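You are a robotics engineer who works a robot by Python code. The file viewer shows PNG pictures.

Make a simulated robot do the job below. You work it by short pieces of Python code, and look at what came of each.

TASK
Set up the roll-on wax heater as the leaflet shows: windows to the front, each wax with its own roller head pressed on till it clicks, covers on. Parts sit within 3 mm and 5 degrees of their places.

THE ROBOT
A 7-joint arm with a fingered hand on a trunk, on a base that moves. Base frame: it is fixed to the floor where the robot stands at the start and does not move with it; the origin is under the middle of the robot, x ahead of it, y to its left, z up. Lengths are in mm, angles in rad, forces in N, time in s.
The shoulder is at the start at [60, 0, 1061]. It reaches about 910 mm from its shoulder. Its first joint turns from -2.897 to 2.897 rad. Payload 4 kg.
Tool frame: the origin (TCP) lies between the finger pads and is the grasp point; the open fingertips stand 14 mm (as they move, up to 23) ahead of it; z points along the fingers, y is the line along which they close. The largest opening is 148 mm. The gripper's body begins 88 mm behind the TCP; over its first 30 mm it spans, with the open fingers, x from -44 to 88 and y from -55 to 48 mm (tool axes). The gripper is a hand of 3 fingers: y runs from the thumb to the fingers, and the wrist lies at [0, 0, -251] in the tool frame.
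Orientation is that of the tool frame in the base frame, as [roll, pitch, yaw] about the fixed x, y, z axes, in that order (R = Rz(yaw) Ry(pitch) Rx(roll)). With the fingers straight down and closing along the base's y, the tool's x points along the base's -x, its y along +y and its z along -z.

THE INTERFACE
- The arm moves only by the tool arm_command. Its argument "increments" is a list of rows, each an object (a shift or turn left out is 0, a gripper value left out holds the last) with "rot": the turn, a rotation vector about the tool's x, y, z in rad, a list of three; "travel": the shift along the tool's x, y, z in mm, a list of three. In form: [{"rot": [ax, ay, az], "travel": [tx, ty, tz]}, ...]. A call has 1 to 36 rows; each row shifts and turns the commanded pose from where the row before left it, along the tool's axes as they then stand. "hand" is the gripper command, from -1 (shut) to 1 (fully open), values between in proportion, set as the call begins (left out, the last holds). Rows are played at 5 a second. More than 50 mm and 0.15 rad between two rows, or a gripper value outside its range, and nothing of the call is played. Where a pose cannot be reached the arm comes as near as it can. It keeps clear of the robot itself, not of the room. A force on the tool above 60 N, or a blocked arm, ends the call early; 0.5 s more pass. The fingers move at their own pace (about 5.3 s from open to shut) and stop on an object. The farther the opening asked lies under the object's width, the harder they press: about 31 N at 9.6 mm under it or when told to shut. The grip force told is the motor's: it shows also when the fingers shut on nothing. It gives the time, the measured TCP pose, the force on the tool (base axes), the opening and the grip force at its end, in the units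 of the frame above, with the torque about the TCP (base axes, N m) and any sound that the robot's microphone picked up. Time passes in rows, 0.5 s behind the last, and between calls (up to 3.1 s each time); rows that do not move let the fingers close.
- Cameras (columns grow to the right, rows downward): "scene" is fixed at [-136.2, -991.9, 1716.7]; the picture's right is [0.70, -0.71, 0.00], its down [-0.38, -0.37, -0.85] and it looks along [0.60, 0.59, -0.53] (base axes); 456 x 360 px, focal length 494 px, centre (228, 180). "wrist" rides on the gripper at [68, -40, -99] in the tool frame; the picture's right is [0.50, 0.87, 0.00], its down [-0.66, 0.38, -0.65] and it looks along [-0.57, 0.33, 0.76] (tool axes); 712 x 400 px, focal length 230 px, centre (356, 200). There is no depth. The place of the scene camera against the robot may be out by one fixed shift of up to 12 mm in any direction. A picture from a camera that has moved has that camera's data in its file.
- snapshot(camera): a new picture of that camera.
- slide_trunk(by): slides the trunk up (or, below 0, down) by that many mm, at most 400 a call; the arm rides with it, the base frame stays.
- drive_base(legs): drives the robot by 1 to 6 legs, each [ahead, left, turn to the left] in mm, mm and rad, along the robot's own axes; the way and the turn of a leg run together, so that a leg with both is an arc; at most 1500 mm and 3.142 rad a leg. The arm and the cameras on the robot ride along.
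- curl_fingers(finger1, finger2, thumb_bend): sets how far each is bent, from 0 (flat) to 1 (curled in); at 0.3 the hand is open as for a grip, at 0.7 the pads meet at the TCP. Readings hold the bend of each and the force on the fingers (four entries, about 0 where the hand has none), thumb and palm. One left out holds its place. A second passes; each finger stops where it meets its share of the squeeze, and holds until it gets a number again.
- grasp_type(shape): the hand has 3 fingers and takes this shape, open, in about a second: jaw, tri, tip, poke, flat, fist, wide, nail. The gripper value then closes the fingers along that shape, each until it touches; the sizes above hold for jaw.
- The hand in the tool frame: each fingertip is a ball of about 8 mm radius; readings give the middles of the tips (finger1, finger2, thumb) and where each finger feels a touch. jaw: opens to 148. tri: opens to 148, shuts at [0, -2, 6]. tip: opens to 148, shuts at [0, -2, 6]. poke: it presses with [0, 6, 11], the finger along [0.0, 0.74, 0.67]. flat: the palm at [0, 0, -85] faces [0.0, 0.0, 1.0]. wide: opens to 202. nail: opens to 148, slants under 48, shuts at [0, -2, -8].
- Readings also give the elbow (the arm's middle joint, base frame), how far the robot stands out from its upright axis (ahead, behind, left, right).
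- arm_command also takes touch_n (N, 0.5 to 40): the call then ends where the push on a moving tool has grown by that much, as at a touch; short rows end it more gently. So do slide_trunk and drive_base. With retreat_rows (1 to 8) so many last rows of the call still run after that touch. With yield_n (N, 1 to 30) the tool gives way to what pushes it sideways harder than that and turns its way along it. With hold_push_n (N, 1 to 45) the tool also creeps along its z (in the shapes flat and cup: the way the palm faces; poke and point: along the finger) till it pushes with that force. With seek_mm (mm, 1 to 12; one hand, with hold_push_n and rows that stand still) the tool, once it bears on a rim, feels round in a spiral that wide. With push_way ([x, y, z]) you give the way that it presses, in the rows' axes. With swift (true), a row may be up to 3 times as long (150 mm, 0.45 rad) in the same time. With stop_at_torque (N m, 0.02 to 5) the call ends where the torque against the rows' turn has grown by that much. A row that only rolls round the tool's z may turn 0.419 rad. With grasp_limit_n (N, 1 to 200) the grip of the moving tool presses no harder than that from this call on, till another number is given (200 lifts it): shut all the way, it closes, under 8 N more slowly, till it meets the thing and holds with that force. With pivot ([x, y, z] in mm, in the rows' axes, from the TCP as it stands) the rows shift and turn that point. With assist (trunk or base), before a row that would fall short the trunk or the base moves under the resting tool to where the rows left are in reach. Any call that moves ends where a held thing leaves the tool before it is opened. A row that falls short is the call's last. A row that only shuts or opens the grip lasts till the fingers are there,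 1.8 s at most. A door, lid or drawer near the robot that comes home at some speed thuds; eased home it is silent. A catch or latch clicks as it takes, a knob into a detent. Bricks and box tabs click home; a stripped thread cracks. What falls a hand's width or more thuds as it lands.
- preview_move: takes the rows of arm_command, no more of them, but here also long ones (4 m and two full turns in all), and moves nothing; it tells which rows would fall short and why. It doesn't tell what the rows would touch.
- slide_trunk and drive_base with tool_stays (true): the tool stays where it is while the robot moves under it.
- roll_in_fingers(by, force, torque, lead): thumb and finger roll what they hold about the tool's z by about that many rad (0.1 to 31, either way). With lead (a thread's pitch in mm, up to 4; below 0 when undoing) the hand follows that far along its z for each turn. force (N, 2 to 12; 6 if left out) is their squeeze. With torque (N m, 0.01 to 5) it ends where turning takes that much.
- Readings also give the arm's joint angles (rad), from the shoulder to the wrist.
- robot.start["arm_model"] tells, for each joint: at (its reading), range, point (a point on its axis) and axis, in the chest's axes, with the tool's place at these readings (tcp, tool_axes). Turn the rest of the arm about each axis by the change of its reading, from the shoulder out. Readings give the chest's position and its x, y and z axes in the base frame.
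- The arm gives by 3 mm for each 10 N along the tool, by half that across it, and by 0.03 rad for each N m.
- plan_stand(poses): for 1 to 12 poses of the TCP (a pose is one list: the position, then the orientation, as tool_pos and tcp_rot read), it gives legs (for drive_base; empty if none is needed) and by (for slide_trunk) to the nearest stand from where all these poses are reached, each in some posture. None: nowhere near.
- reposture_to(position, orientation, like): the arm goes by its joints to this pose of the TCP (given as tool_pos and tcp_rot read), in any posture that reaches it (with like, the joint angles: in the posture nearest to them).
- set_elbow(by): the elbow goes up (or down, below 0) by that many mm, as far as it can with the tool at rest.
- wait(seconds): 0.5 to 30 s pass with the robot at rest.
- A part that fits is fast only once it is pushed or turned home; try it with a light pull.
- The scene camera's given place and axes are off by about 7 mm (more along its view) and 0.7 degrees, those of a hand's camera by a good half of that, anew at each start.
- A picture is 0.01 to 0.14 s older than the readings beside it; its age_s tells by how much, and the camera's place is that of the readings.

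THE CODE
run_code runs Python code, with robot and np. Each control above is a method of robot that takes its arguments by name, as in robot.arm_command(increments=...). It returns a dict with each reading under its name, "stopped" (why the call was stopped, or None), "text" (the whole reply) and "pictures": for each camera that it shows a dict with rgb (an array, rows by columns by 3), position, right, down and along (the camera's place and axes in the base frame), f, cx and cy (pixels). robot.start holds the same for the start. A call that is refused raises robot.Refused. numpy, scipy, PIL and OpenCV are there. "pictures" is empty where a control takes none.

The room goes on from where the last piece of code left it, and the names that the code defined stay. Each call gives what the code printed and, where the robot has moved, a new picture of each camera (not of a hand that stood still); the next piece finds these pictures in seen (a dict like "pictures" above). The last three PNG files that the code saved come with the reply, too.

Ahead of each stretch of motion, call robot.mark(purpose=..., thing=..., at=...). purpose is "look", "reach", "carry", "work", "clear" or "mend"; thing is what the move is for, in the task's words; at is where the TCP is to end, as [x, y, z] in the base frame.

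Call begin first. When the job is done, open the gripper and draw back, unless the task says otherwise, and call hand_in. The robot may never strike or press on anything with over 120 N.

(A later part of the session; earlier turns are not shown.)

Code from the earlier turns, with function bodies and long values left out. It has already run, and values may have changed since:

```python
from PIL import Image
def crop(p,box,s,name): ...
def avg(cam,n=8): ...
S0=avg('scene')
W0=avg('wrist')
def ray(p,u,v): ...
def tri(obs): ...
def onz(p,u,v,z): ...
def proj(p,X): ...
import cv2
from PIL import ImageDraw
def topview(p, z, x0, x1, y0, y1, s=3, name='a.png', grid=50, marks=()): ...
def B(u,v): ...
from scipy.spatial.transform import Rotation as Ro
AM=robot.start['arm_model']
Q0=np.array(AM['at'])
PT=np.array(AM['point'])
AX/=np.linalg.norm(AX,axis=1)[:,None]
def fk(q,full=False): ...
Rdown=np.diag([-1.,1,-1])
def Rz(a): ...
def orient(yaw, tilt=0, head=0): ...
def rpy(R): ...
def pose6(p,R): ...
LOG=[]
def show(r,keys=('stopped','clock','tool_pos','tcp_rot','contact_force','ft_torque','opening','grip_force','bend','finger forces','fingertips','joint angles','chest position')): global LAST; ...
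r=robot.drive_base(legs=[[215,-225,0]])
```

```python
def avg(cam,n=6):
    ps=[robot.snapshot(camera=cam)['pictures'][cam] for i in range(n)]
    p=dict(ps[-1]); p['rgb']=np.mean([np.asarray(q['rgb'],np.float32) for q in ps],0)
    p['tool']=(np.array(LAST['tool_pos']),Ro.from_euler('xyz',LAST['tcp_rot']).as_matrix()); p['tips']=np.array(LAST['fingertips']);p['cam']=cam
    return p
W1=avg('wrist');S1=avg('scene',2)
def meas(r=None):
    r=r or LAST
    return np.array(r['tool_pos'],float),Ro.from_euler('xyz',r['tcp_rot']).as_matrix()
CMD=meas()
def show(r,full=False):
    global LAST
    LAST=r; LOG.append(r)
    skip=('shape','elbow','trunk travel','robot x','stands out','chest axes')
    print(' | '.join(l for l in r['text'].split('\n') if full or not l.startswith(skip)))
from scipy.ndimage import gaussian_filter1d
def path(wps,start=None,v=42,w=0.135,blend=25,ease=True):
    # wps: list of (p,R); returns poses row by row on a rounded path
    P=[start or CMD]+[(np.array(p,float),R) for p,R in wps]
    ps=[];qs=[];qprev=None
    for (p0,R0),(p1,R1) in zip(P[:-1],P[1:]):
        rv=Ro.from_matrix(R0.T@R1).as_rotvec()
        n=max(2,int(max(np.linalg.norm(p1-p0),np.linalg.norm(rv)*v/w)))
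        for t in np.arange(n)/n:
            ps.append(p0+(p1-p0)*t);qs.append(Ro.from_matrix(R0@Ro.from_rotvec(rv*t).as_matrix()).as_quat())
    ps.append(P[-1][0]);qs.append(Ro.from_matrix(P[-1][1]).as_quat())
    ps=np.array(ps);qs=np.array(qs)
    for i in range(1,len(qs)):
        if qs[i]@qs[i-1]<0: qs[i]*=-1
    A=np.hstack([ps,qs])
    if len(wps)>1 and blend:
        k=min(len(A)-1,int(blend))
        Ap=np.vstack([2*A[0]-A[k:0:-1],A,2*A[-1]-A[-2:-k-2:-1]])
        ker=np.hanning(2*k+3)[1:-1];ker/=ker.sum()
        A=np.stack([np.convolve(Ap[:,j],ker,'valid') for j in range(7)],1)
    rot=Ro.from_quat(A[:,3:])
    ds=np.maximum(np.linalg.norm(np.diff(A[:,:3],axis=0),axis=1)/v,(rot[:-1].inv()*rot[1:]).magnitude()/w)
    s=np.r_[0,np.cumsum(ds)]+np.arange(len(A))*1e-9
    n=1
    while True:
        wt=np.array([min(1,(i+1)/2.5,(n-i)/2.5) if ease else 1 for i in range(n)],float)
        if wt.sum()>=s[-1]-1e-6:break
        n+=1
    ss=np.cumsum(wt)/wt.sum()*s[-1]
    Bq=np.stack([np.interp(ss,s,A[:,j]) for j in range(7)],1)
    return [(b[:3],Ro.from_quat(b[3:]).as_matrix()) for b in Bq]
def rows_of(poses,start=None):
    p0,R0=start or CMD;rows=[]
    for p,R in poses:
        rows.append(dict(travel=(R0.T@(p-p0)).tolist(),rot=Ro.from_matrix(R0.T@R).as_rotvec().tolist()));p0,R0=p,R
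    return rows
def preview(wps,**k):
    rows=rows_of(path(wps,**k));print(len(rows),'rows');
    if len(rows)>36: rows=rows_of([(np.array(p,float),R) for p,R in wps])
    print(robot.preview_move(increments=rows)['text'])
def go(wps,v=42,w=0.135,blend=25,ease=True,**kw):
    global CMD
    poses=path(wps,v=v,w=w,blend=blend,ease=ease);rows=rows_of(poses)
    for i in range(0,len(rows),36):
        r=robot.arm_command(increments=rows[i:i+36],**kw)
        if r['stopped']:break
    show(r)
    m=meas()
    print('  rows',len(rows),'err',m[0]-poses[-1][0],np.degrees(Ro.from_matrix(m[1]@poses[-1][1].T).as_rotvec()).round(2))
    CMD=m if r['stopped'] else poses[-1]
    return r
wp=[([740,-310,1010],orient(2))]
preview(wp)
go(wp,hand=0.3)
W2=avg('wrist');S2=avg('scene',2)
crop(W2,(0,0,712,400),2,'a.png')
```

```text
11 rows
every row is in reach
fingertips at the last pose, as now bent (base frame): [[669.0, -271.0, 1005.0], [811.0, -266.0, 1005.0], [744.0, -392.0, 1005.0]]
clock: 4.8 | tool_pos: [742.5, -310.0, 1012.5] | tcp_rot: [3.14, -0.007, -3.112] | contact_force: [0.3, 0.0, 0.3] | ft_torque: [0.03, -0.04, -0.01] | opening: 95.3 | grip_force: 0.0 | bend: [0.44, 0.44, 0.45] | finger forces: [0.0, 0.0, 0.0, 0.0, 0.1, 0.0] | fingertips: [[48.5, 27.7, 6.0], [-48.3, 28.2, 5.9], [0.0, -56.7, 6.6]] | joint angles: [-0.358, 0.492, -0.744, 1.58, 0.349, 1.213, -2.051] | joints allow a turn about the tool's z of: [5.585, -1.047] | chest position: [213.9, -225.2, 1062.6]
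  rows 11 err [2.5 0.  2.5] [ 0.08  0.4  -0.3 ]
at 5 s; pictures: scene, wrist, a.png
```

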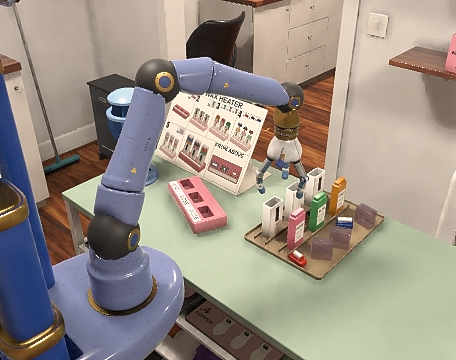

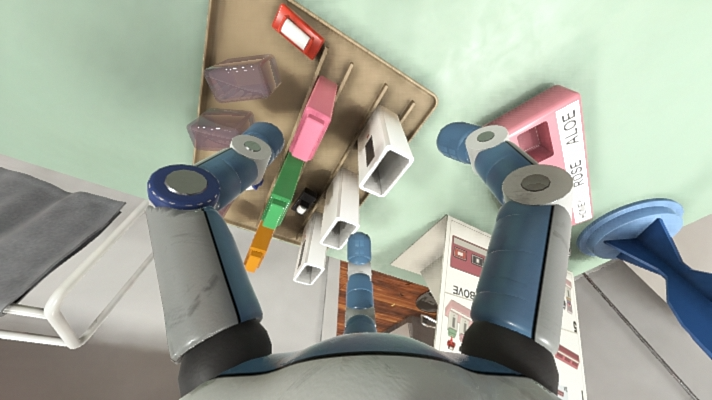

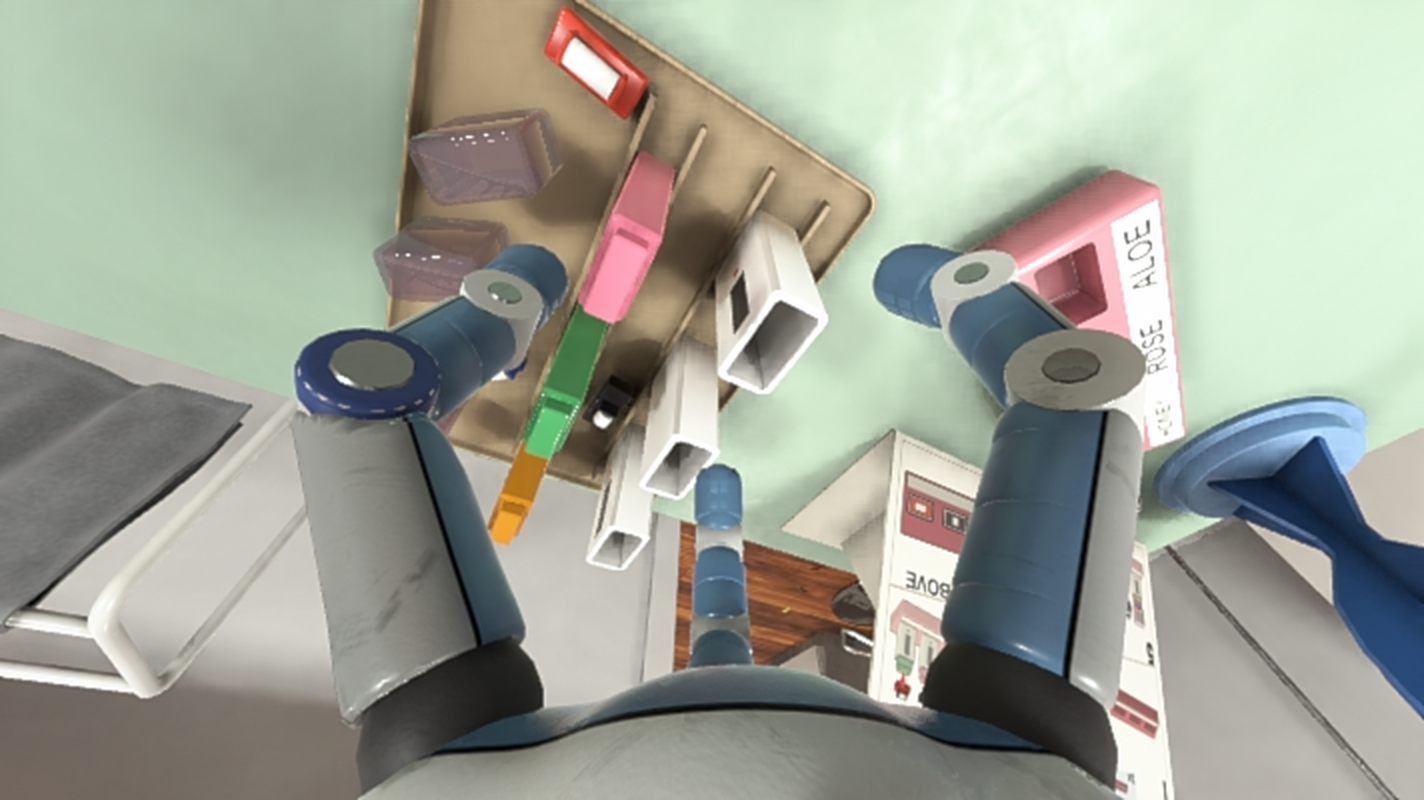

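```python
def zoom(p,box,s,name,curves=(),grid=10,gain=1,gamma=1):
    a=np.asarray(p['rgb'],np.float32)[box[1]:box[3],box[0]:box[2]]
    a=cv2.resize(a,None,fx=s,fy=s,interpolation=cv2.INTER_CUBIC)
    a=255*(np.clip(a*gain/255,0,1)**gamma)
    im=Image.fromarray(a.astype(np.uint8));d=ImageDraw.Draw(im)
    if grid:
        for u in range(-(-box[0]//grid)*grid,box[2],grid):
            d.text(((u-box[0])*s+2,0),str(u),fill=(0,0,255))
            for v in range(-(-box[1]//grid)*grid,box[3],grid):
                x,y=(u-box[0])*s,(v-box[1])*s;d.ellipse([x-1,y-1,x+1,y+1],fill=(0,0,255))
        for v in range(-(-box[1]//grid)*grid,box[3],grid): d.text((0,(v-box[1])*s+2),str(v),fill=(0,0,255))
    for c in curves:
        uv=(proj(p,c)-np.array(box[:2]))*s
        d.line([tuple(x) for x in uv],fill=(255,0,0))
    im.save(name)
zoom(W2,(280,90,430,295),6,'a.png')
zoom(S0,(255,160,335,245),13,'b.png')
zoom(W1,(250,200,490,345),6,'c.png')
```

```text
at 5 s; pictures: a.png, b.png, c.png
```

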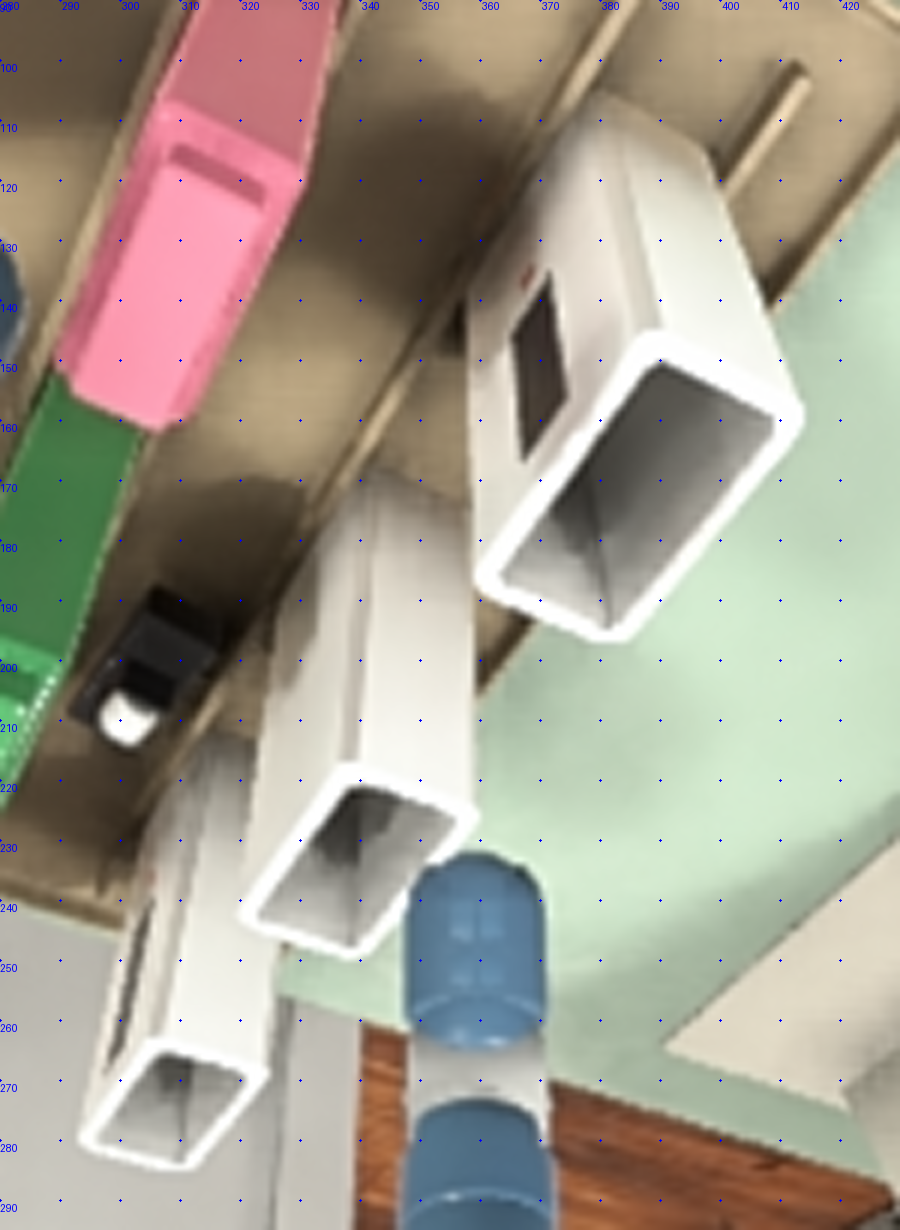

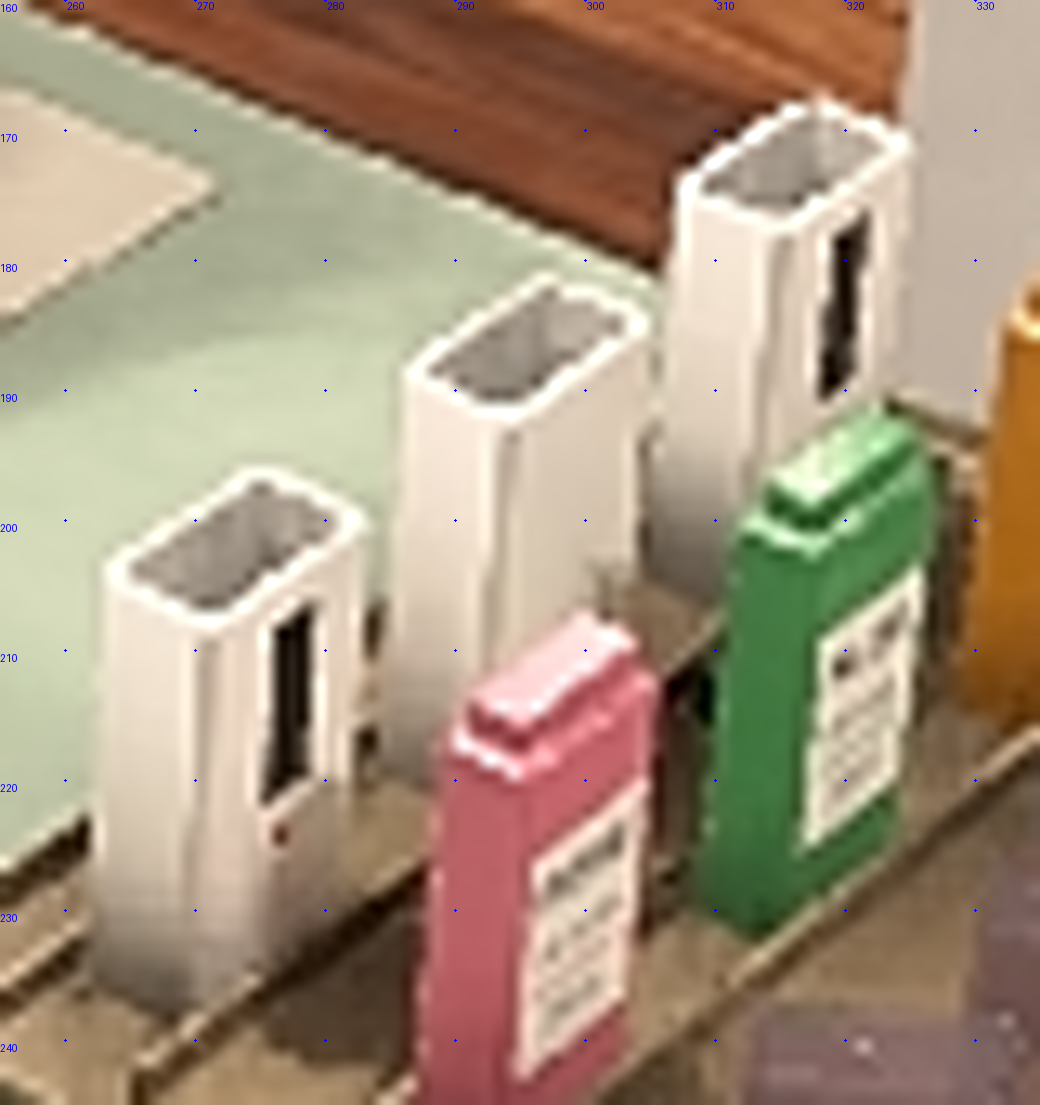

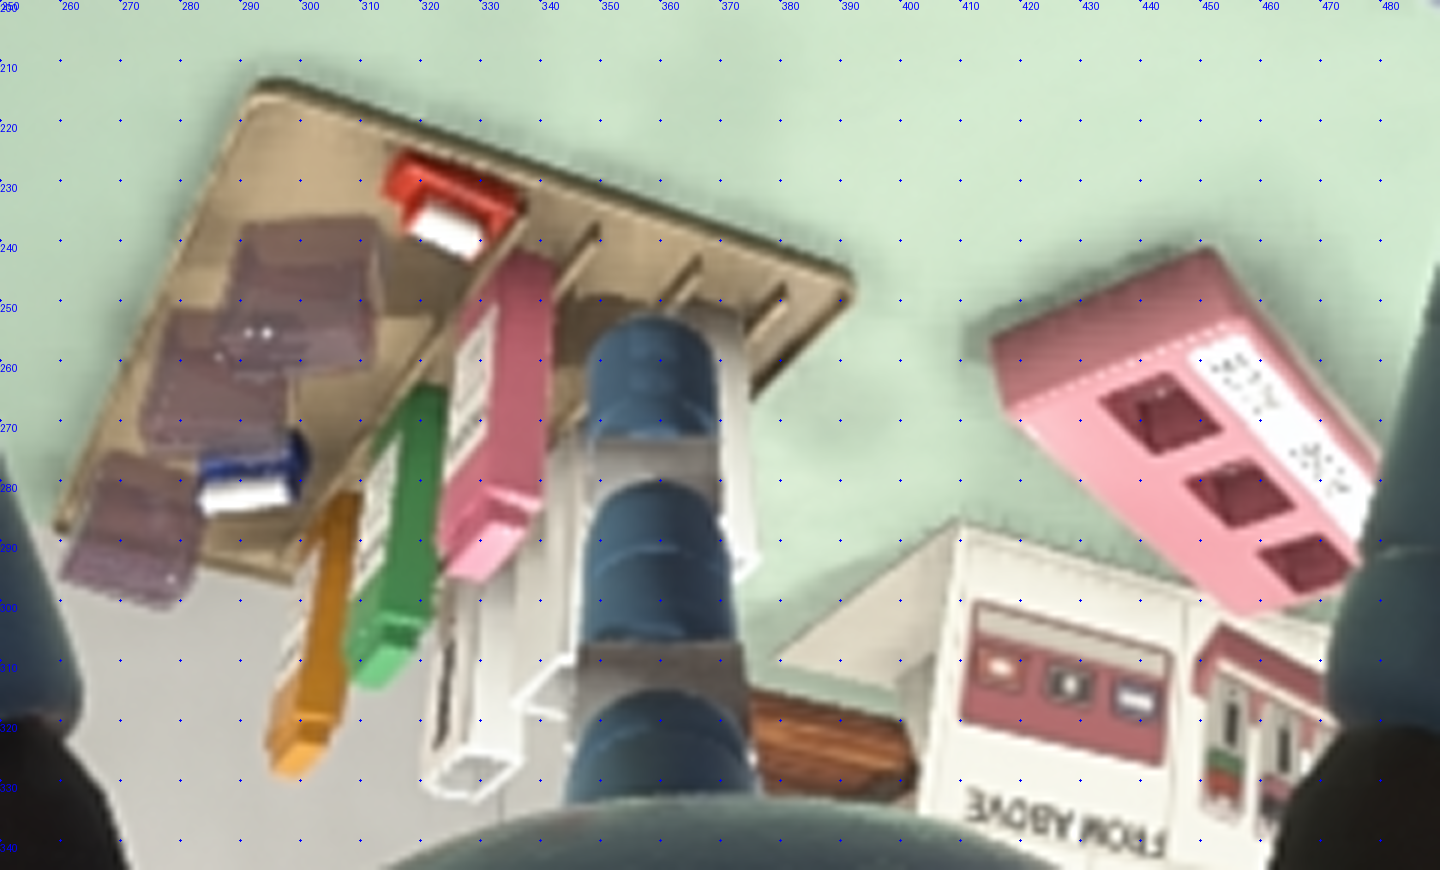

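```python
def Z(p,box,s): return lambda x,y:(p,box[0]+x/s,box[1]+y/s)
a=Z(W2,(280,90),6);b=Z(S0,(255,160),13);c=Z(W1,(250,200),6)
print('s1 inner corners')
for o in [(a(660,360),b(212,610)),(a(783,415),b(125,572)),(a(612,630),b(260,482)),(a(500,582),b(340,522))]: print(tri(o))
print('s2')
for o in [(a(353,784),b(505,408)),(a(458,817),b(425,372)),(a(352,946),b(550,285)),(a(258,915),b(628,322))]: print(tri(o))
print('s3')
for o in [(a(162,1051),b(778,215)),(a(252,1073),b(700,185)),(a(182,1158),b(818,110)),(a(98,1138),b(888,143))]: print(tri(o))
print('led',tri([a(528,277),b(280,835)]))
print('rails',tri([a(805,75),c(783,290)]))
print('tray',tri([(W2,437,101),c(855,290),(S0,244.3,237.6),(W0,281.6,263.5)]))
print('leaf',tri([(W2,447,215),c(958,520),(S0,237.6,195.4),(W0,317.4,298)]))
print('leaf2',tri([(W2,390.5,265),c(772,657),b(218,183),(W0,220+400/5,220+493/5)]))
```

```text
s1 inner corners
(array([ 747.1, -279.3,  922.4]), [8.2, 8.2])
(array([ 741.6, -260.2,  927.2]), [7.8, 7.8])
(array([ 796.5, -251.6,  918.2]), [7.9, 7.9])
(array([ 804.2, -269.5,  910.1]), [7.2, 7.2])
s2
(array([ 882.7, -256.5,  893.8]), [7.1, 7.1])
(array([ 874.4, -236.3,  899.7]), [8.8, 8.8])
(array([ 962.8, -211.9,  870. ]), [6.4, 6.4])
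(array([ 951.6, -244.8,  879.7]), [5.2, 5.2])
s3
(array([1026.7, -237.7,  875. ]), [3.2, 3.2])
(array([1049.8, -198.4,  856.7]), [3.2, 3.2])
(array([1100.6, -199.2,  860.3]), [1.0, 1.0])
(array([1074.9, -237.3,  877.2]), [1.2, 1.2])
led (array([ 775.7, -279.7,  845.1]), [7.8, 7.8])
rails (array([ 717.3, -235.9,  800.4]), [1.3, 1.3])
tray (array([ 704.1, -213.8,  798.8]), [5.6, 4.3, 12.0, 3.7])
leaf (array([850.1, -41.8, 793.3]), [6.2, 6.8, 16.3, 3.9])
leaf2 (array([1051.6,  -25.1,  784.7]), [7.1, 5.7, 12.5, 0.4])
at 5 s; pictures: none, as the robot has not moved
```

```python
def circ(c,r,p):
    t=np.linspace(0,2*np.pi,40);d=c-np.array(p['position']);d/=np.linalg.norm(d)
    e1=np.cross(d,[0.3,0.1,1]);e1/=np.linalg.norm(e1);e2=np.cross(d,e1)
    return c+r*(np.outer(np.cos(t),e1)+np.outer(np.sin(t),e2))
def tipsW(p): return p['tool'][0]+p['tips']@p['tool'][1].T
for p in (S0,W0):
    p['tool']=meas(robot.start);p['tips']=np.array(robot.start['fingertips'])
S0['cam']='scene';W0['cam']='wrist'
def montage(items,name):
    ims=[Image.open(i) for i in items];W=sum(i.width for i in ims);H=max(i.height for i in ims)
    m=Image.new('RGB',(W,H));x=0
    for i in ims:m.paste(i,(x,0));x+=i.width
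    m.save(name)
import os
os.makedirs('/tmp/z',exist_ok=True)
zoom(S0,(35,215,125,295),6,'/tmp/z/1.png',[circ(c,8,S0) for c in tipsW(S0)])
zoom(S1,(195,220,285,300),6,'/tmp/z/2.png',[circ(c,8,S1) for c in tipsW(S1)])
zoom(S2,(245,140,315,220),6,'/tmp/z/3.png',[circ(c,8,S2) for c in tipsW(S2)])
montage(['/tmp/z/%d.png'%i for i in (1,2,3)],'a.png')
zoom(W2,(220,100,500,290),5,'b.png',[circ(c,8,W2) for c in tipsW(W2)])
zoom(W1,(0,0,712,400),2,'c.png',[circ(c,8,W1) for c in tipsW(W1)],grid=50)
```

```text
at 5 s; pictures: a.png, b.png, c.png
```

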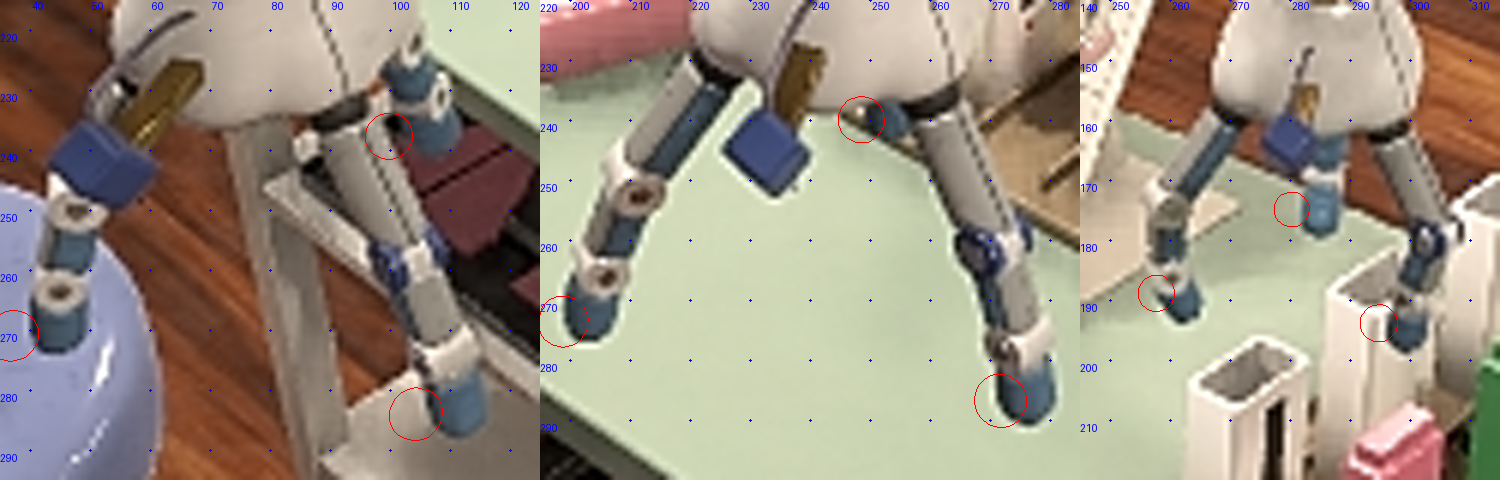

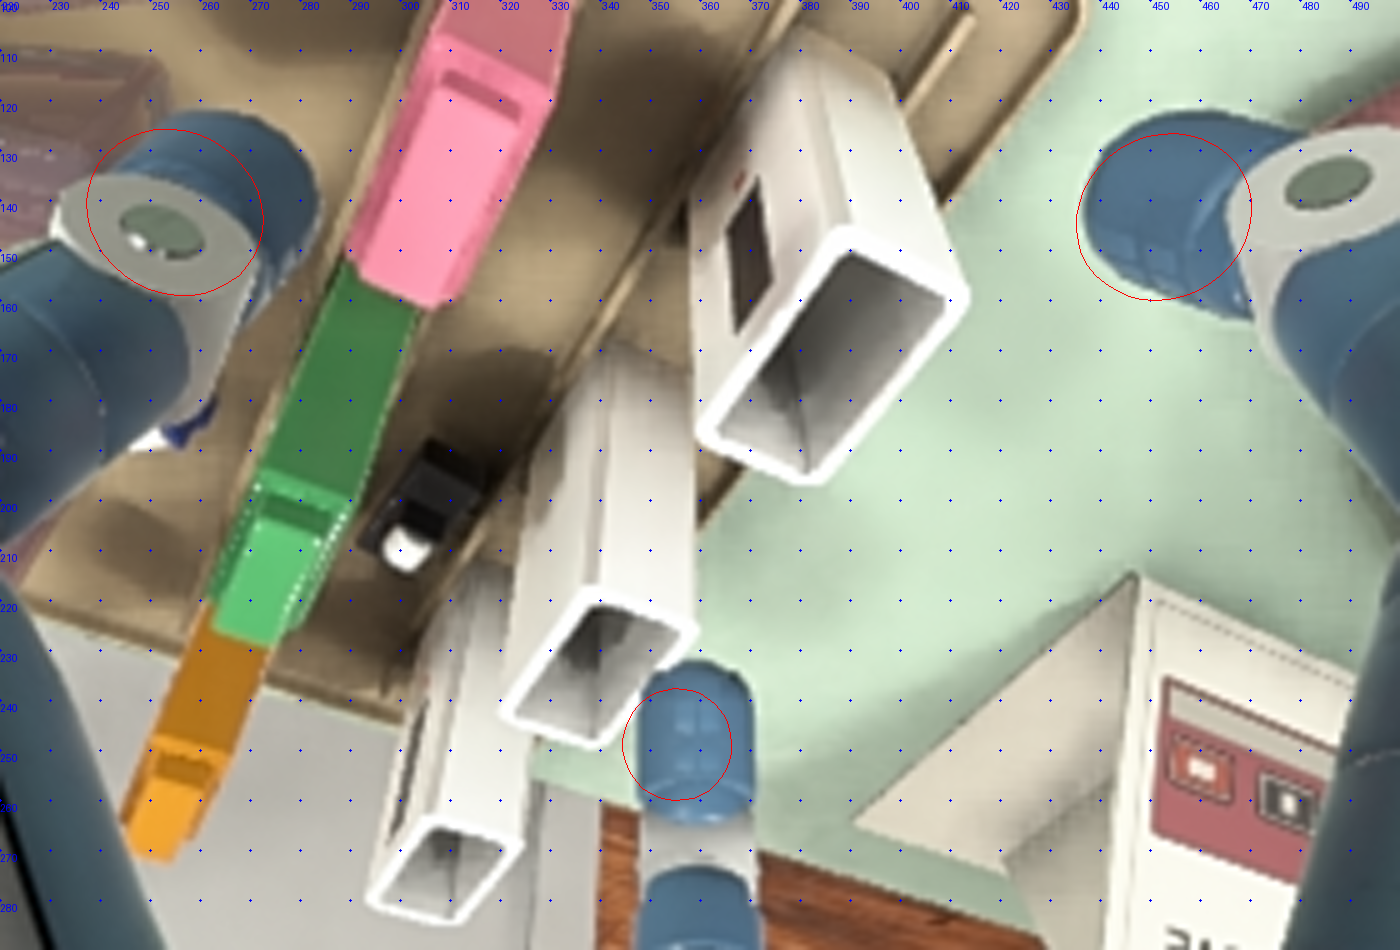

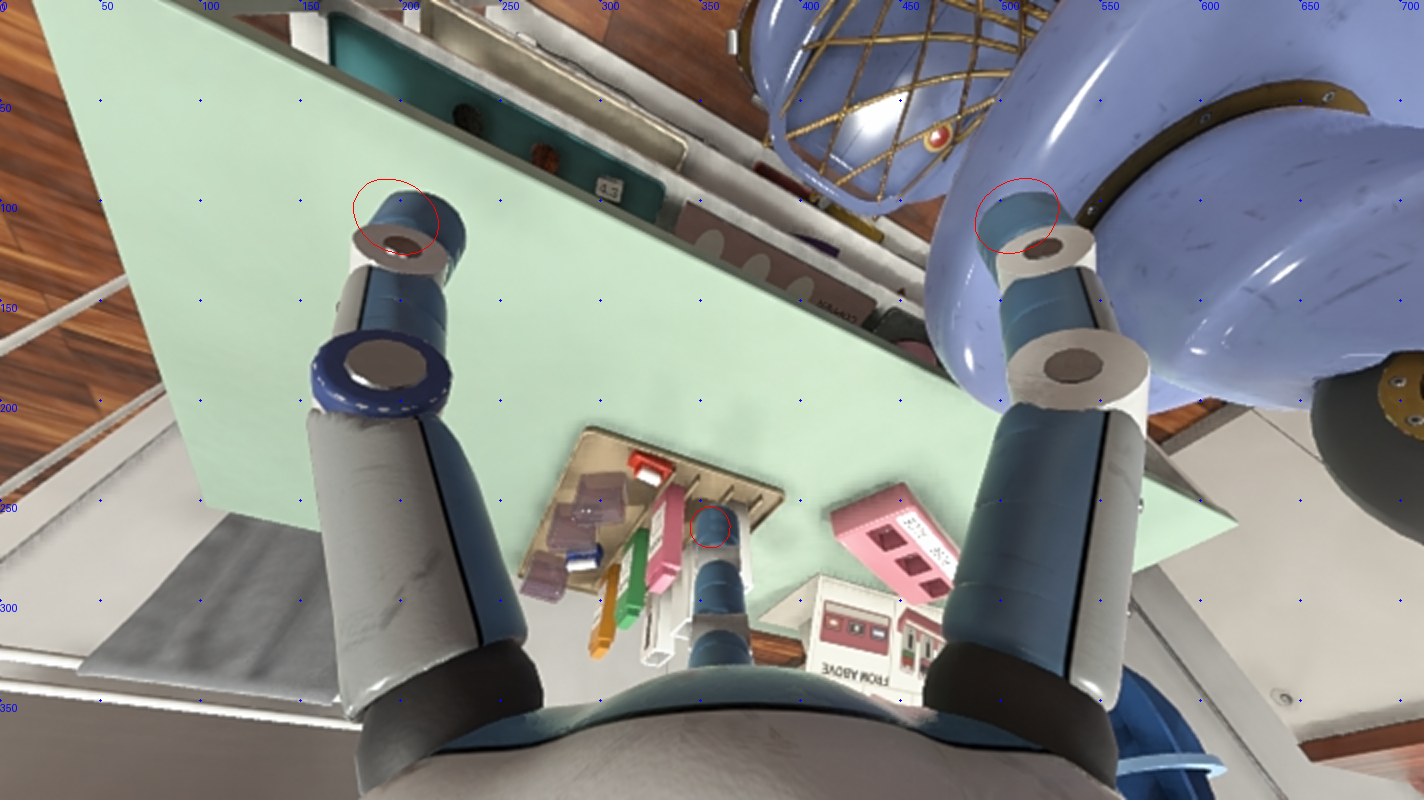

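```python
from scipy.ndimage import map_coordinates
from scipy.optimize import least_squares
def samp(p,uv):
    a=np.asarray(p['rgb'],np.float32)
    return np.stack([map_coordinates(a[...,k],[uv[...,1]-.5,uv[...,0]-.5],order=1,mode='nearest') for k in range(3)],-1)
def edge_at(p,uv,n,rng=3,sign=0):
    t=np.arange(-rng,rng+.01,.125)
    P=uv[:,None]+t[None,:,None]*n[:,None]
    G=samp(p,P+0.6*n[:,None])-samp(p,P-0.6*n[:,None])
    g=np.linalg.norm(G,axis=-1) if np.isscalar(sign) and sign==0 else np.clip(G@(np.ones(3)*sign),0,None)
    g=gaussian_filter1d(g,2.5,axis=1,mode='nearest')
    k=g.argmax(1)
    return uv+t[k][:,None]*n,g.max(1)*((k>0)&(k<len(t)-1))
def line_pts(p,a,b,rng=3,N=30):
    a=np.array(a,float);b=np.array(b,float);d=(b-a)/np.linalg.norm(b-a);n=np.array([-d[1],d[0]])
    uv=a+np.linspace(0,1,N)[:,None]*(b-a)
    e,g=edge_at(p,uv,np.tile(n,(N,1)),rng)
    return e,(e-uv)@n
e1,d=line_pts(W1,(19,5),(102,250),6);print(d)
e2,d=line_pts(S0,(343,3),(325,175),3);print(d)
e3,d=line_pts(S0,(113,231),(285,357),2);print(d)
```

```text
[ 1.125  1.     1.     1.     1.     1.     1.125  1.     1.     0.875  0.75   0.75   0.75   0.625  0.75   0.875  0.5    0.625  0.5    0.5    0.5
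  0.375  0.5    0.    -0.125  0.25  -0.375 -0.125  0.25   0.   ]
[-0.5   -0.625 -0.25  -0.125 -0.5   -0.125  0.125 -0.25   0.     0.25   0.     0.25   0.5    0.75   0.375  0.625  0.875  0.5    0.875  1.25   0.75
  1.     1.375  0.875  1.125  1.5    1.375  1.25   1.5    0.   ]
[-2.    -2.    -2.     2.     2.     1.625  1.375  1.125  1.25   1.     2.     0.25  -0.125 -0.125  0.125 -0.125 -0.5   -0.25  -0.5   -0.75  -1.
 -1.25  -1.25  -1.375 -1.875 -2.     0.125 -2.    -2.    -2.   ]
at 5 s; pictures: none, as the robot has not moved
```

```python
def Rc(p):
    M=np.array([p['right'],p['down'],p['along']],float).T;u,s,vt=np.linalg.svd(M);return u@vt
for W in (W0,W1,W2):
    t,R=W['tool'];print(R.T@(W['position']-t),Ro.from_matrix(R.T@Rc(W)).as_rotvec())
CAL={'scene':np.zeros(6),'wrist':np.zeros(6)}
def C(p,cal=None):
    x=(cal or CAL)[p['cam']];R=Rc(p);q=dict(p)
    q['position']=np.array(p['position'])+R@x[:3];R=R@Ro.from_rotvec(np.radians(x[3:6])).as_matrix()
    q['right'],q['down'],q['along']=R.T;return q
PTS={}
for i,o in enumerate([(a(660,360),b(212,610)),(a(783,415),b(125,572)),(a(612,630),b(260,482)),(a(500,582),b(340,522)),
 (a(353,784),b(505,408)),(a(458,817),b(425,372)),(a(352,946),b(550,285)),(a(258,915),b(628,322)),
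 (a(162,1051),b(778,215),c(470,752)),(a(252,1073),b(700,185),c(510,761)),(a(182,1158),b(818,110),c(478,792)),(a(98,1138),b(888,143),c(436,786))]): PTS['s%d'%i]=list(o)
PTS['led']=[a(528,277),b(280,835)]
PTS['rail']=[a(805,75),c(783,290)]
PTS['tray']=[(W2,437,101),c(855,290),(S0,244.3,237.6),(W0,281.6,263.5)]
PTS['leaf']=[(W2,447,214.5),c(958,520),(S0,237.6,195.4),(W0,317.4,298)]
PTS['leaf2']=[(W2,390.3,264.6),c(772,657),b(218,183),(W0,300,318.6)]
PTS['base']=[(S0,195,224.3),(W0,333.6,271),c(1243,316),(W2,580,95)]
PTS['base2']=[(S0,160+803/12,165+598/12),(W0,305.6,283),c(1005,408)]
d=Z(S0,(160,165),12);e=Z(W0,(220,220),5)
PTS['pk1']=[d(525,640),c(1170,372),e(527,290),(W2,546.5,120.5)]
PTS['pk2']=[d(652,606),c(1100,399),e(490,309),(W2,516.5,137)]
PTS['pk3']=[d(570,483),c(1152,456),e(556,349)]
PTS['pk4']=[d(447,513),c(1221,428),e(594,329),(W2,554,155)]
PTS['pink1']=[a(168,160),b(520,728)];PTS['pink2']=[a(262,207),b(467,700)]
KN=[]
for p,box,L in [(S0,(35,215),[(60,327),(436,128),(459,410)]),(S1,(195,220),[(50,316),(346,116),(489,397)]),(S2,(245,140),[(103,303),(241,219),(328,333)])]:
    for X,(x,y) in zip(tipsW(p),L): KN.append((X,Z(p,box,6)(x,y),0.7))
for X,o in zip(tipsW(W1),[(509,114),(358.7,262.5),(211.5,114)]): KN.append((X,(W1,*o),np.array([1,3])))
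for X,o in zip(tipsW(W2),[(454,139),(359.2,243),(266,139)]): KN.append((X,(W2,*o),np.array([1.5,4])))
def ba(verbose=True):
    names=list(PTS)
    x0=np.r_[CAL['scene'],CAL['wrist'],np.concatenate([tri([(C(p),u,v) for p,u,v in PTS[n]])[0] for n in names])]
    def res(x):
        cal={'scene':x[:6],'wrist':x[6:12]};cache={}
        def cc(p):
            if id(p) not in cache: cache[id(p)]=C(p,cal)
            return cache[id(p)]
        r=[x[:3]/10,x[3:6]/.7,x[6:9]/3.5,x[9:12]/.4]
        for i,n in enumerate(names):
            for p,u,v in PTS[n]: r.append((proj(cc(p),x[12+3*i:15+3*i])-[u,v])/0.6)
        for X,(p,u,v),s in KN: r.append((proj(cc(p),X)-[u,v])/s)
        return np.concatenate(r)
    s=least_squares(res,x0,loss='soft_l1');x=s.x
    sd=np.sqrt(np.diag(np.linalg.inv(s.jac.T@s.jac)))
    CAL['scene']=x[:6];CAL['wrist']=x[6:12];print(CAL,sd[:12],np.sqrt(np.mean(s.fun**2)))
    for i,n in enumerate(names): print(n,x[12+3*i:15+3*i].round(1),sd[12+3*i:15+3*i].round(1))
    print(s.fun.round(1))
ba()
```

```text
[ 68.165 -40.45  -99.744] [-0.645 -0.37   1.002]
[  68.36   -38.251 -101.046] [-0.645 -0.372  1.002]
[ 70.908 -40.084 -97.97 ] [-0.646 -0.374  1.001]
{'scene': array([ -1.191,  -1.006, -12.664,   0.028,  -0.549,  -0.255]), 'wrist': array([-3.246, -0.003, -4.452, -0.317,  0.033,  0.01 ])} [3.489 3.532 2.858 0.17  0.151 0.162 0.512 1.143 0.55  0.12  0.14  0.123] 0.597986149632865
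s0 [ 746.3 -272.3  918.9] [1.9 1.9 3.7]
s1 [ 743.7 -249.3  919. ] [1.9 2.4 3.9]
s2 [ 799.  -242.6  912.7] [3.8 3.3 5.3]
s3 [ 799.9 -267.2  913.4] [3.5 2.5 4.9]
s4 [ 857.1 -266.3  917.3] [6.1 3.3 6.3]
s5 [ 856.3 -241.7  915.4] [7.4 4.8 7.6]
s6 [ 904.7 -240.4  917. ] [9.5 5.1 8. ]
s7 [ 903.2 -265.   919.1] [7.2 3.3 6.1]
s8 [ 966.  -260.6  917.5] [5.3 2.3 3.6]
s9 [ 965.2 -237.2  916.6] [6.6 3.4 4.5]
s10 [1019.3 -232.   912.9] [8.1 3.4 4.7]
s11 [1012.5 -258.6  917.7] [6.  2.4 3.6]
led [ 773.  -275.4  844.9] [2.  1.6 3.8]
rail [ 717.2 -239.2  807.1] [1.2 1.5 3. ]
tray [ 700.4 -214.5  805.3] [1.1 1.4 2.4]
leaf [843.5 -44.5 801.4] [2.1 2.7 2.7]
leaf2 [1035.4  -33.4  799.5] [4.5 3.7 3.7]
base [607.1 -96.8 840.1] [1.1 1.5 1.7]
base2 [ 706.5 -135.2  838.1] [3.4 2.8 2.9]
pk1 [ 644.1 -102.4  843.5] [1.1 1.6 1.7]
pk2 [ 676.2 -111.4  841.2] [1.2 1.7 1.9]
pk3 [697.3 -59.4 842.6] [3.4 3.2 3. ]
pk4 [665.3 -49.  843.8] [1.2 2.4 2.1]
pink1 [ 755.5 -351.4  923.5] [1.7 0.7 2.9]
pink2 [ 754.6 -337.3  923.8] [1.8 0.8 3. ]
[-0.1 -0.1 -1.3  0.  -0.8 -0.4 -0.9 -0.  -1.3 -0.8  0.1  0.  -0.1 -0.  -0.4 -0.1 -0.2 -0.  -0.5 -0.2  0.1  0.   0.2  0.   0.3 -0.   1.1 -0.   0.1
 -0.1  0.4 -0.2 -0.2  0.1 -0.4  0.1 -0.   0.1 -0.1  0.1  0.  -0.1  0.1 -0.2  0.1  0.2 -0.1  0.5 -0.4  0.1 -0.8  0.4 -0.6  0.3  1.2 -0.4  0.   0.5
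 -0.8  0.2 -0.7 -0.5  0.3  0.1 -0.3  0.2 -1.3 -0.   0.1 -0.   0.3  0.  -0.4 -0.1  1.   0.2 -0.3 -0.2  0.2 -1.7  0.1 -1.6  0.4  0.7  0.1  0.4 -0.7
  0.2 -0.9  0.9 -0.2 -0.1  0.4 -0.  -0.   0.4  0.6  0.   0.  -0.4 -1.9 -1.2  0.1 -0.6 -0.2  1.4 -0.3 -0.4  0.1  1.2  0.2  0.2 -0.   0.4  1.1 -0.2
 -0.6 -0.5  0.2 -0.4  0.5  0.3 -0.1  0.2 -1.  -0.5 -0.5 -0.5  0.6  0.6  0.3  0.2  0.2 -0.   0.1  0.2  0.8  0.2  0.7  0.7  1.3  0.9 -0.4 -0.7  0.1
 -0.1  0.5 -0.1  0.1 -0.   0.2 -0.   0.1 -0.2 -1.3  1.  -0.5 -1.   1.2  0.4  1.   1.1 -0.6  0.4  0.7 -1.3 -0.2 -1.  -0.4 -1.1 -0.6 -1.1  0.2 -0.6
  0.  -1.   0.7  1.4  0.3  0.8 -0.5  1.1]
at 5 s; pictures: none, as the robot has not moved
```

```python
TC=np.array([68.4,-39.5,-99.3]);RTC=Ro.from_rotvec([-0.645,-0.372,1.002]).as_matrix()
def tool_from_cam(p):
    R=Rc(p)@RTC.T;return np.array(p['position'])-R@TC,R
def tool_fk(r):
    p,R=fk(np.array(r['joint angles']));A=np.array(r['chest axes']).T
    return np.array(r['chest position'])+A@p,A@R
for r,W in ((robot.start,W0),(LOG[0],W1),(LOG[1],W2)):
    print(r['tool_pos'],tool_from_cam(W)[0],tool_fk(r)[0], r['pictures']['wrist']['position'] if r['pictures'] else None,W['position'])
    print('   ',r['tcp_rot'],np.array(rpy(tool_from_cam(W)[1])),np.array(rpy(tool_fk(r)[1])))
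topview(C(W2),917,700,1050,-400,-200,4,'/tmp/z/1.png',20)
topview(C(S0),917,700,1050,-400,-200,4,'/tmp/z/2.png',20)
montage(['/tmp/z/1.png','/tmp/z/2.png'],'a.png')
topview(C(S0),841,580,830,-160,160,4,'b.png',20)
```

```text
[184.5, -269.9, 1068.9] [ 184.554 -270.725 1069.27 ] [ 185.015 -270.282 1068.842] [ 116.3 -310.4 1168.6] [ 116.3 -310.4 1168.6]
    [-3.141, 0.001, -3.14] [ 3.141 -0.001 -3.14 ] [-3.141 -0.     3.14 ]
[399.3, -495.8, 1067.4] [ 399.31  -494.515 1069.141] [ 398.425 -494.511 1069.824] None [ 330.9 -534.1 1168.4]
    [-3.141, 0.001, -3.14] [-3.141  0.001 -3.14 ] [-3.142 -0.     3.14 ]
[742.5, -310.0, 1012.5] [ 740.195 -310.606 1011.338] [ 740.659 -309.988 1013.127] None [ 673.5 -352.3 1110.9]
    [3.14, -0.007, -3.112] [ 3.14  -0.005 -3.111] [ 3.139 -0.005 -3.114]
at 5 s; pictures: 2.png, a.png, b.png
```

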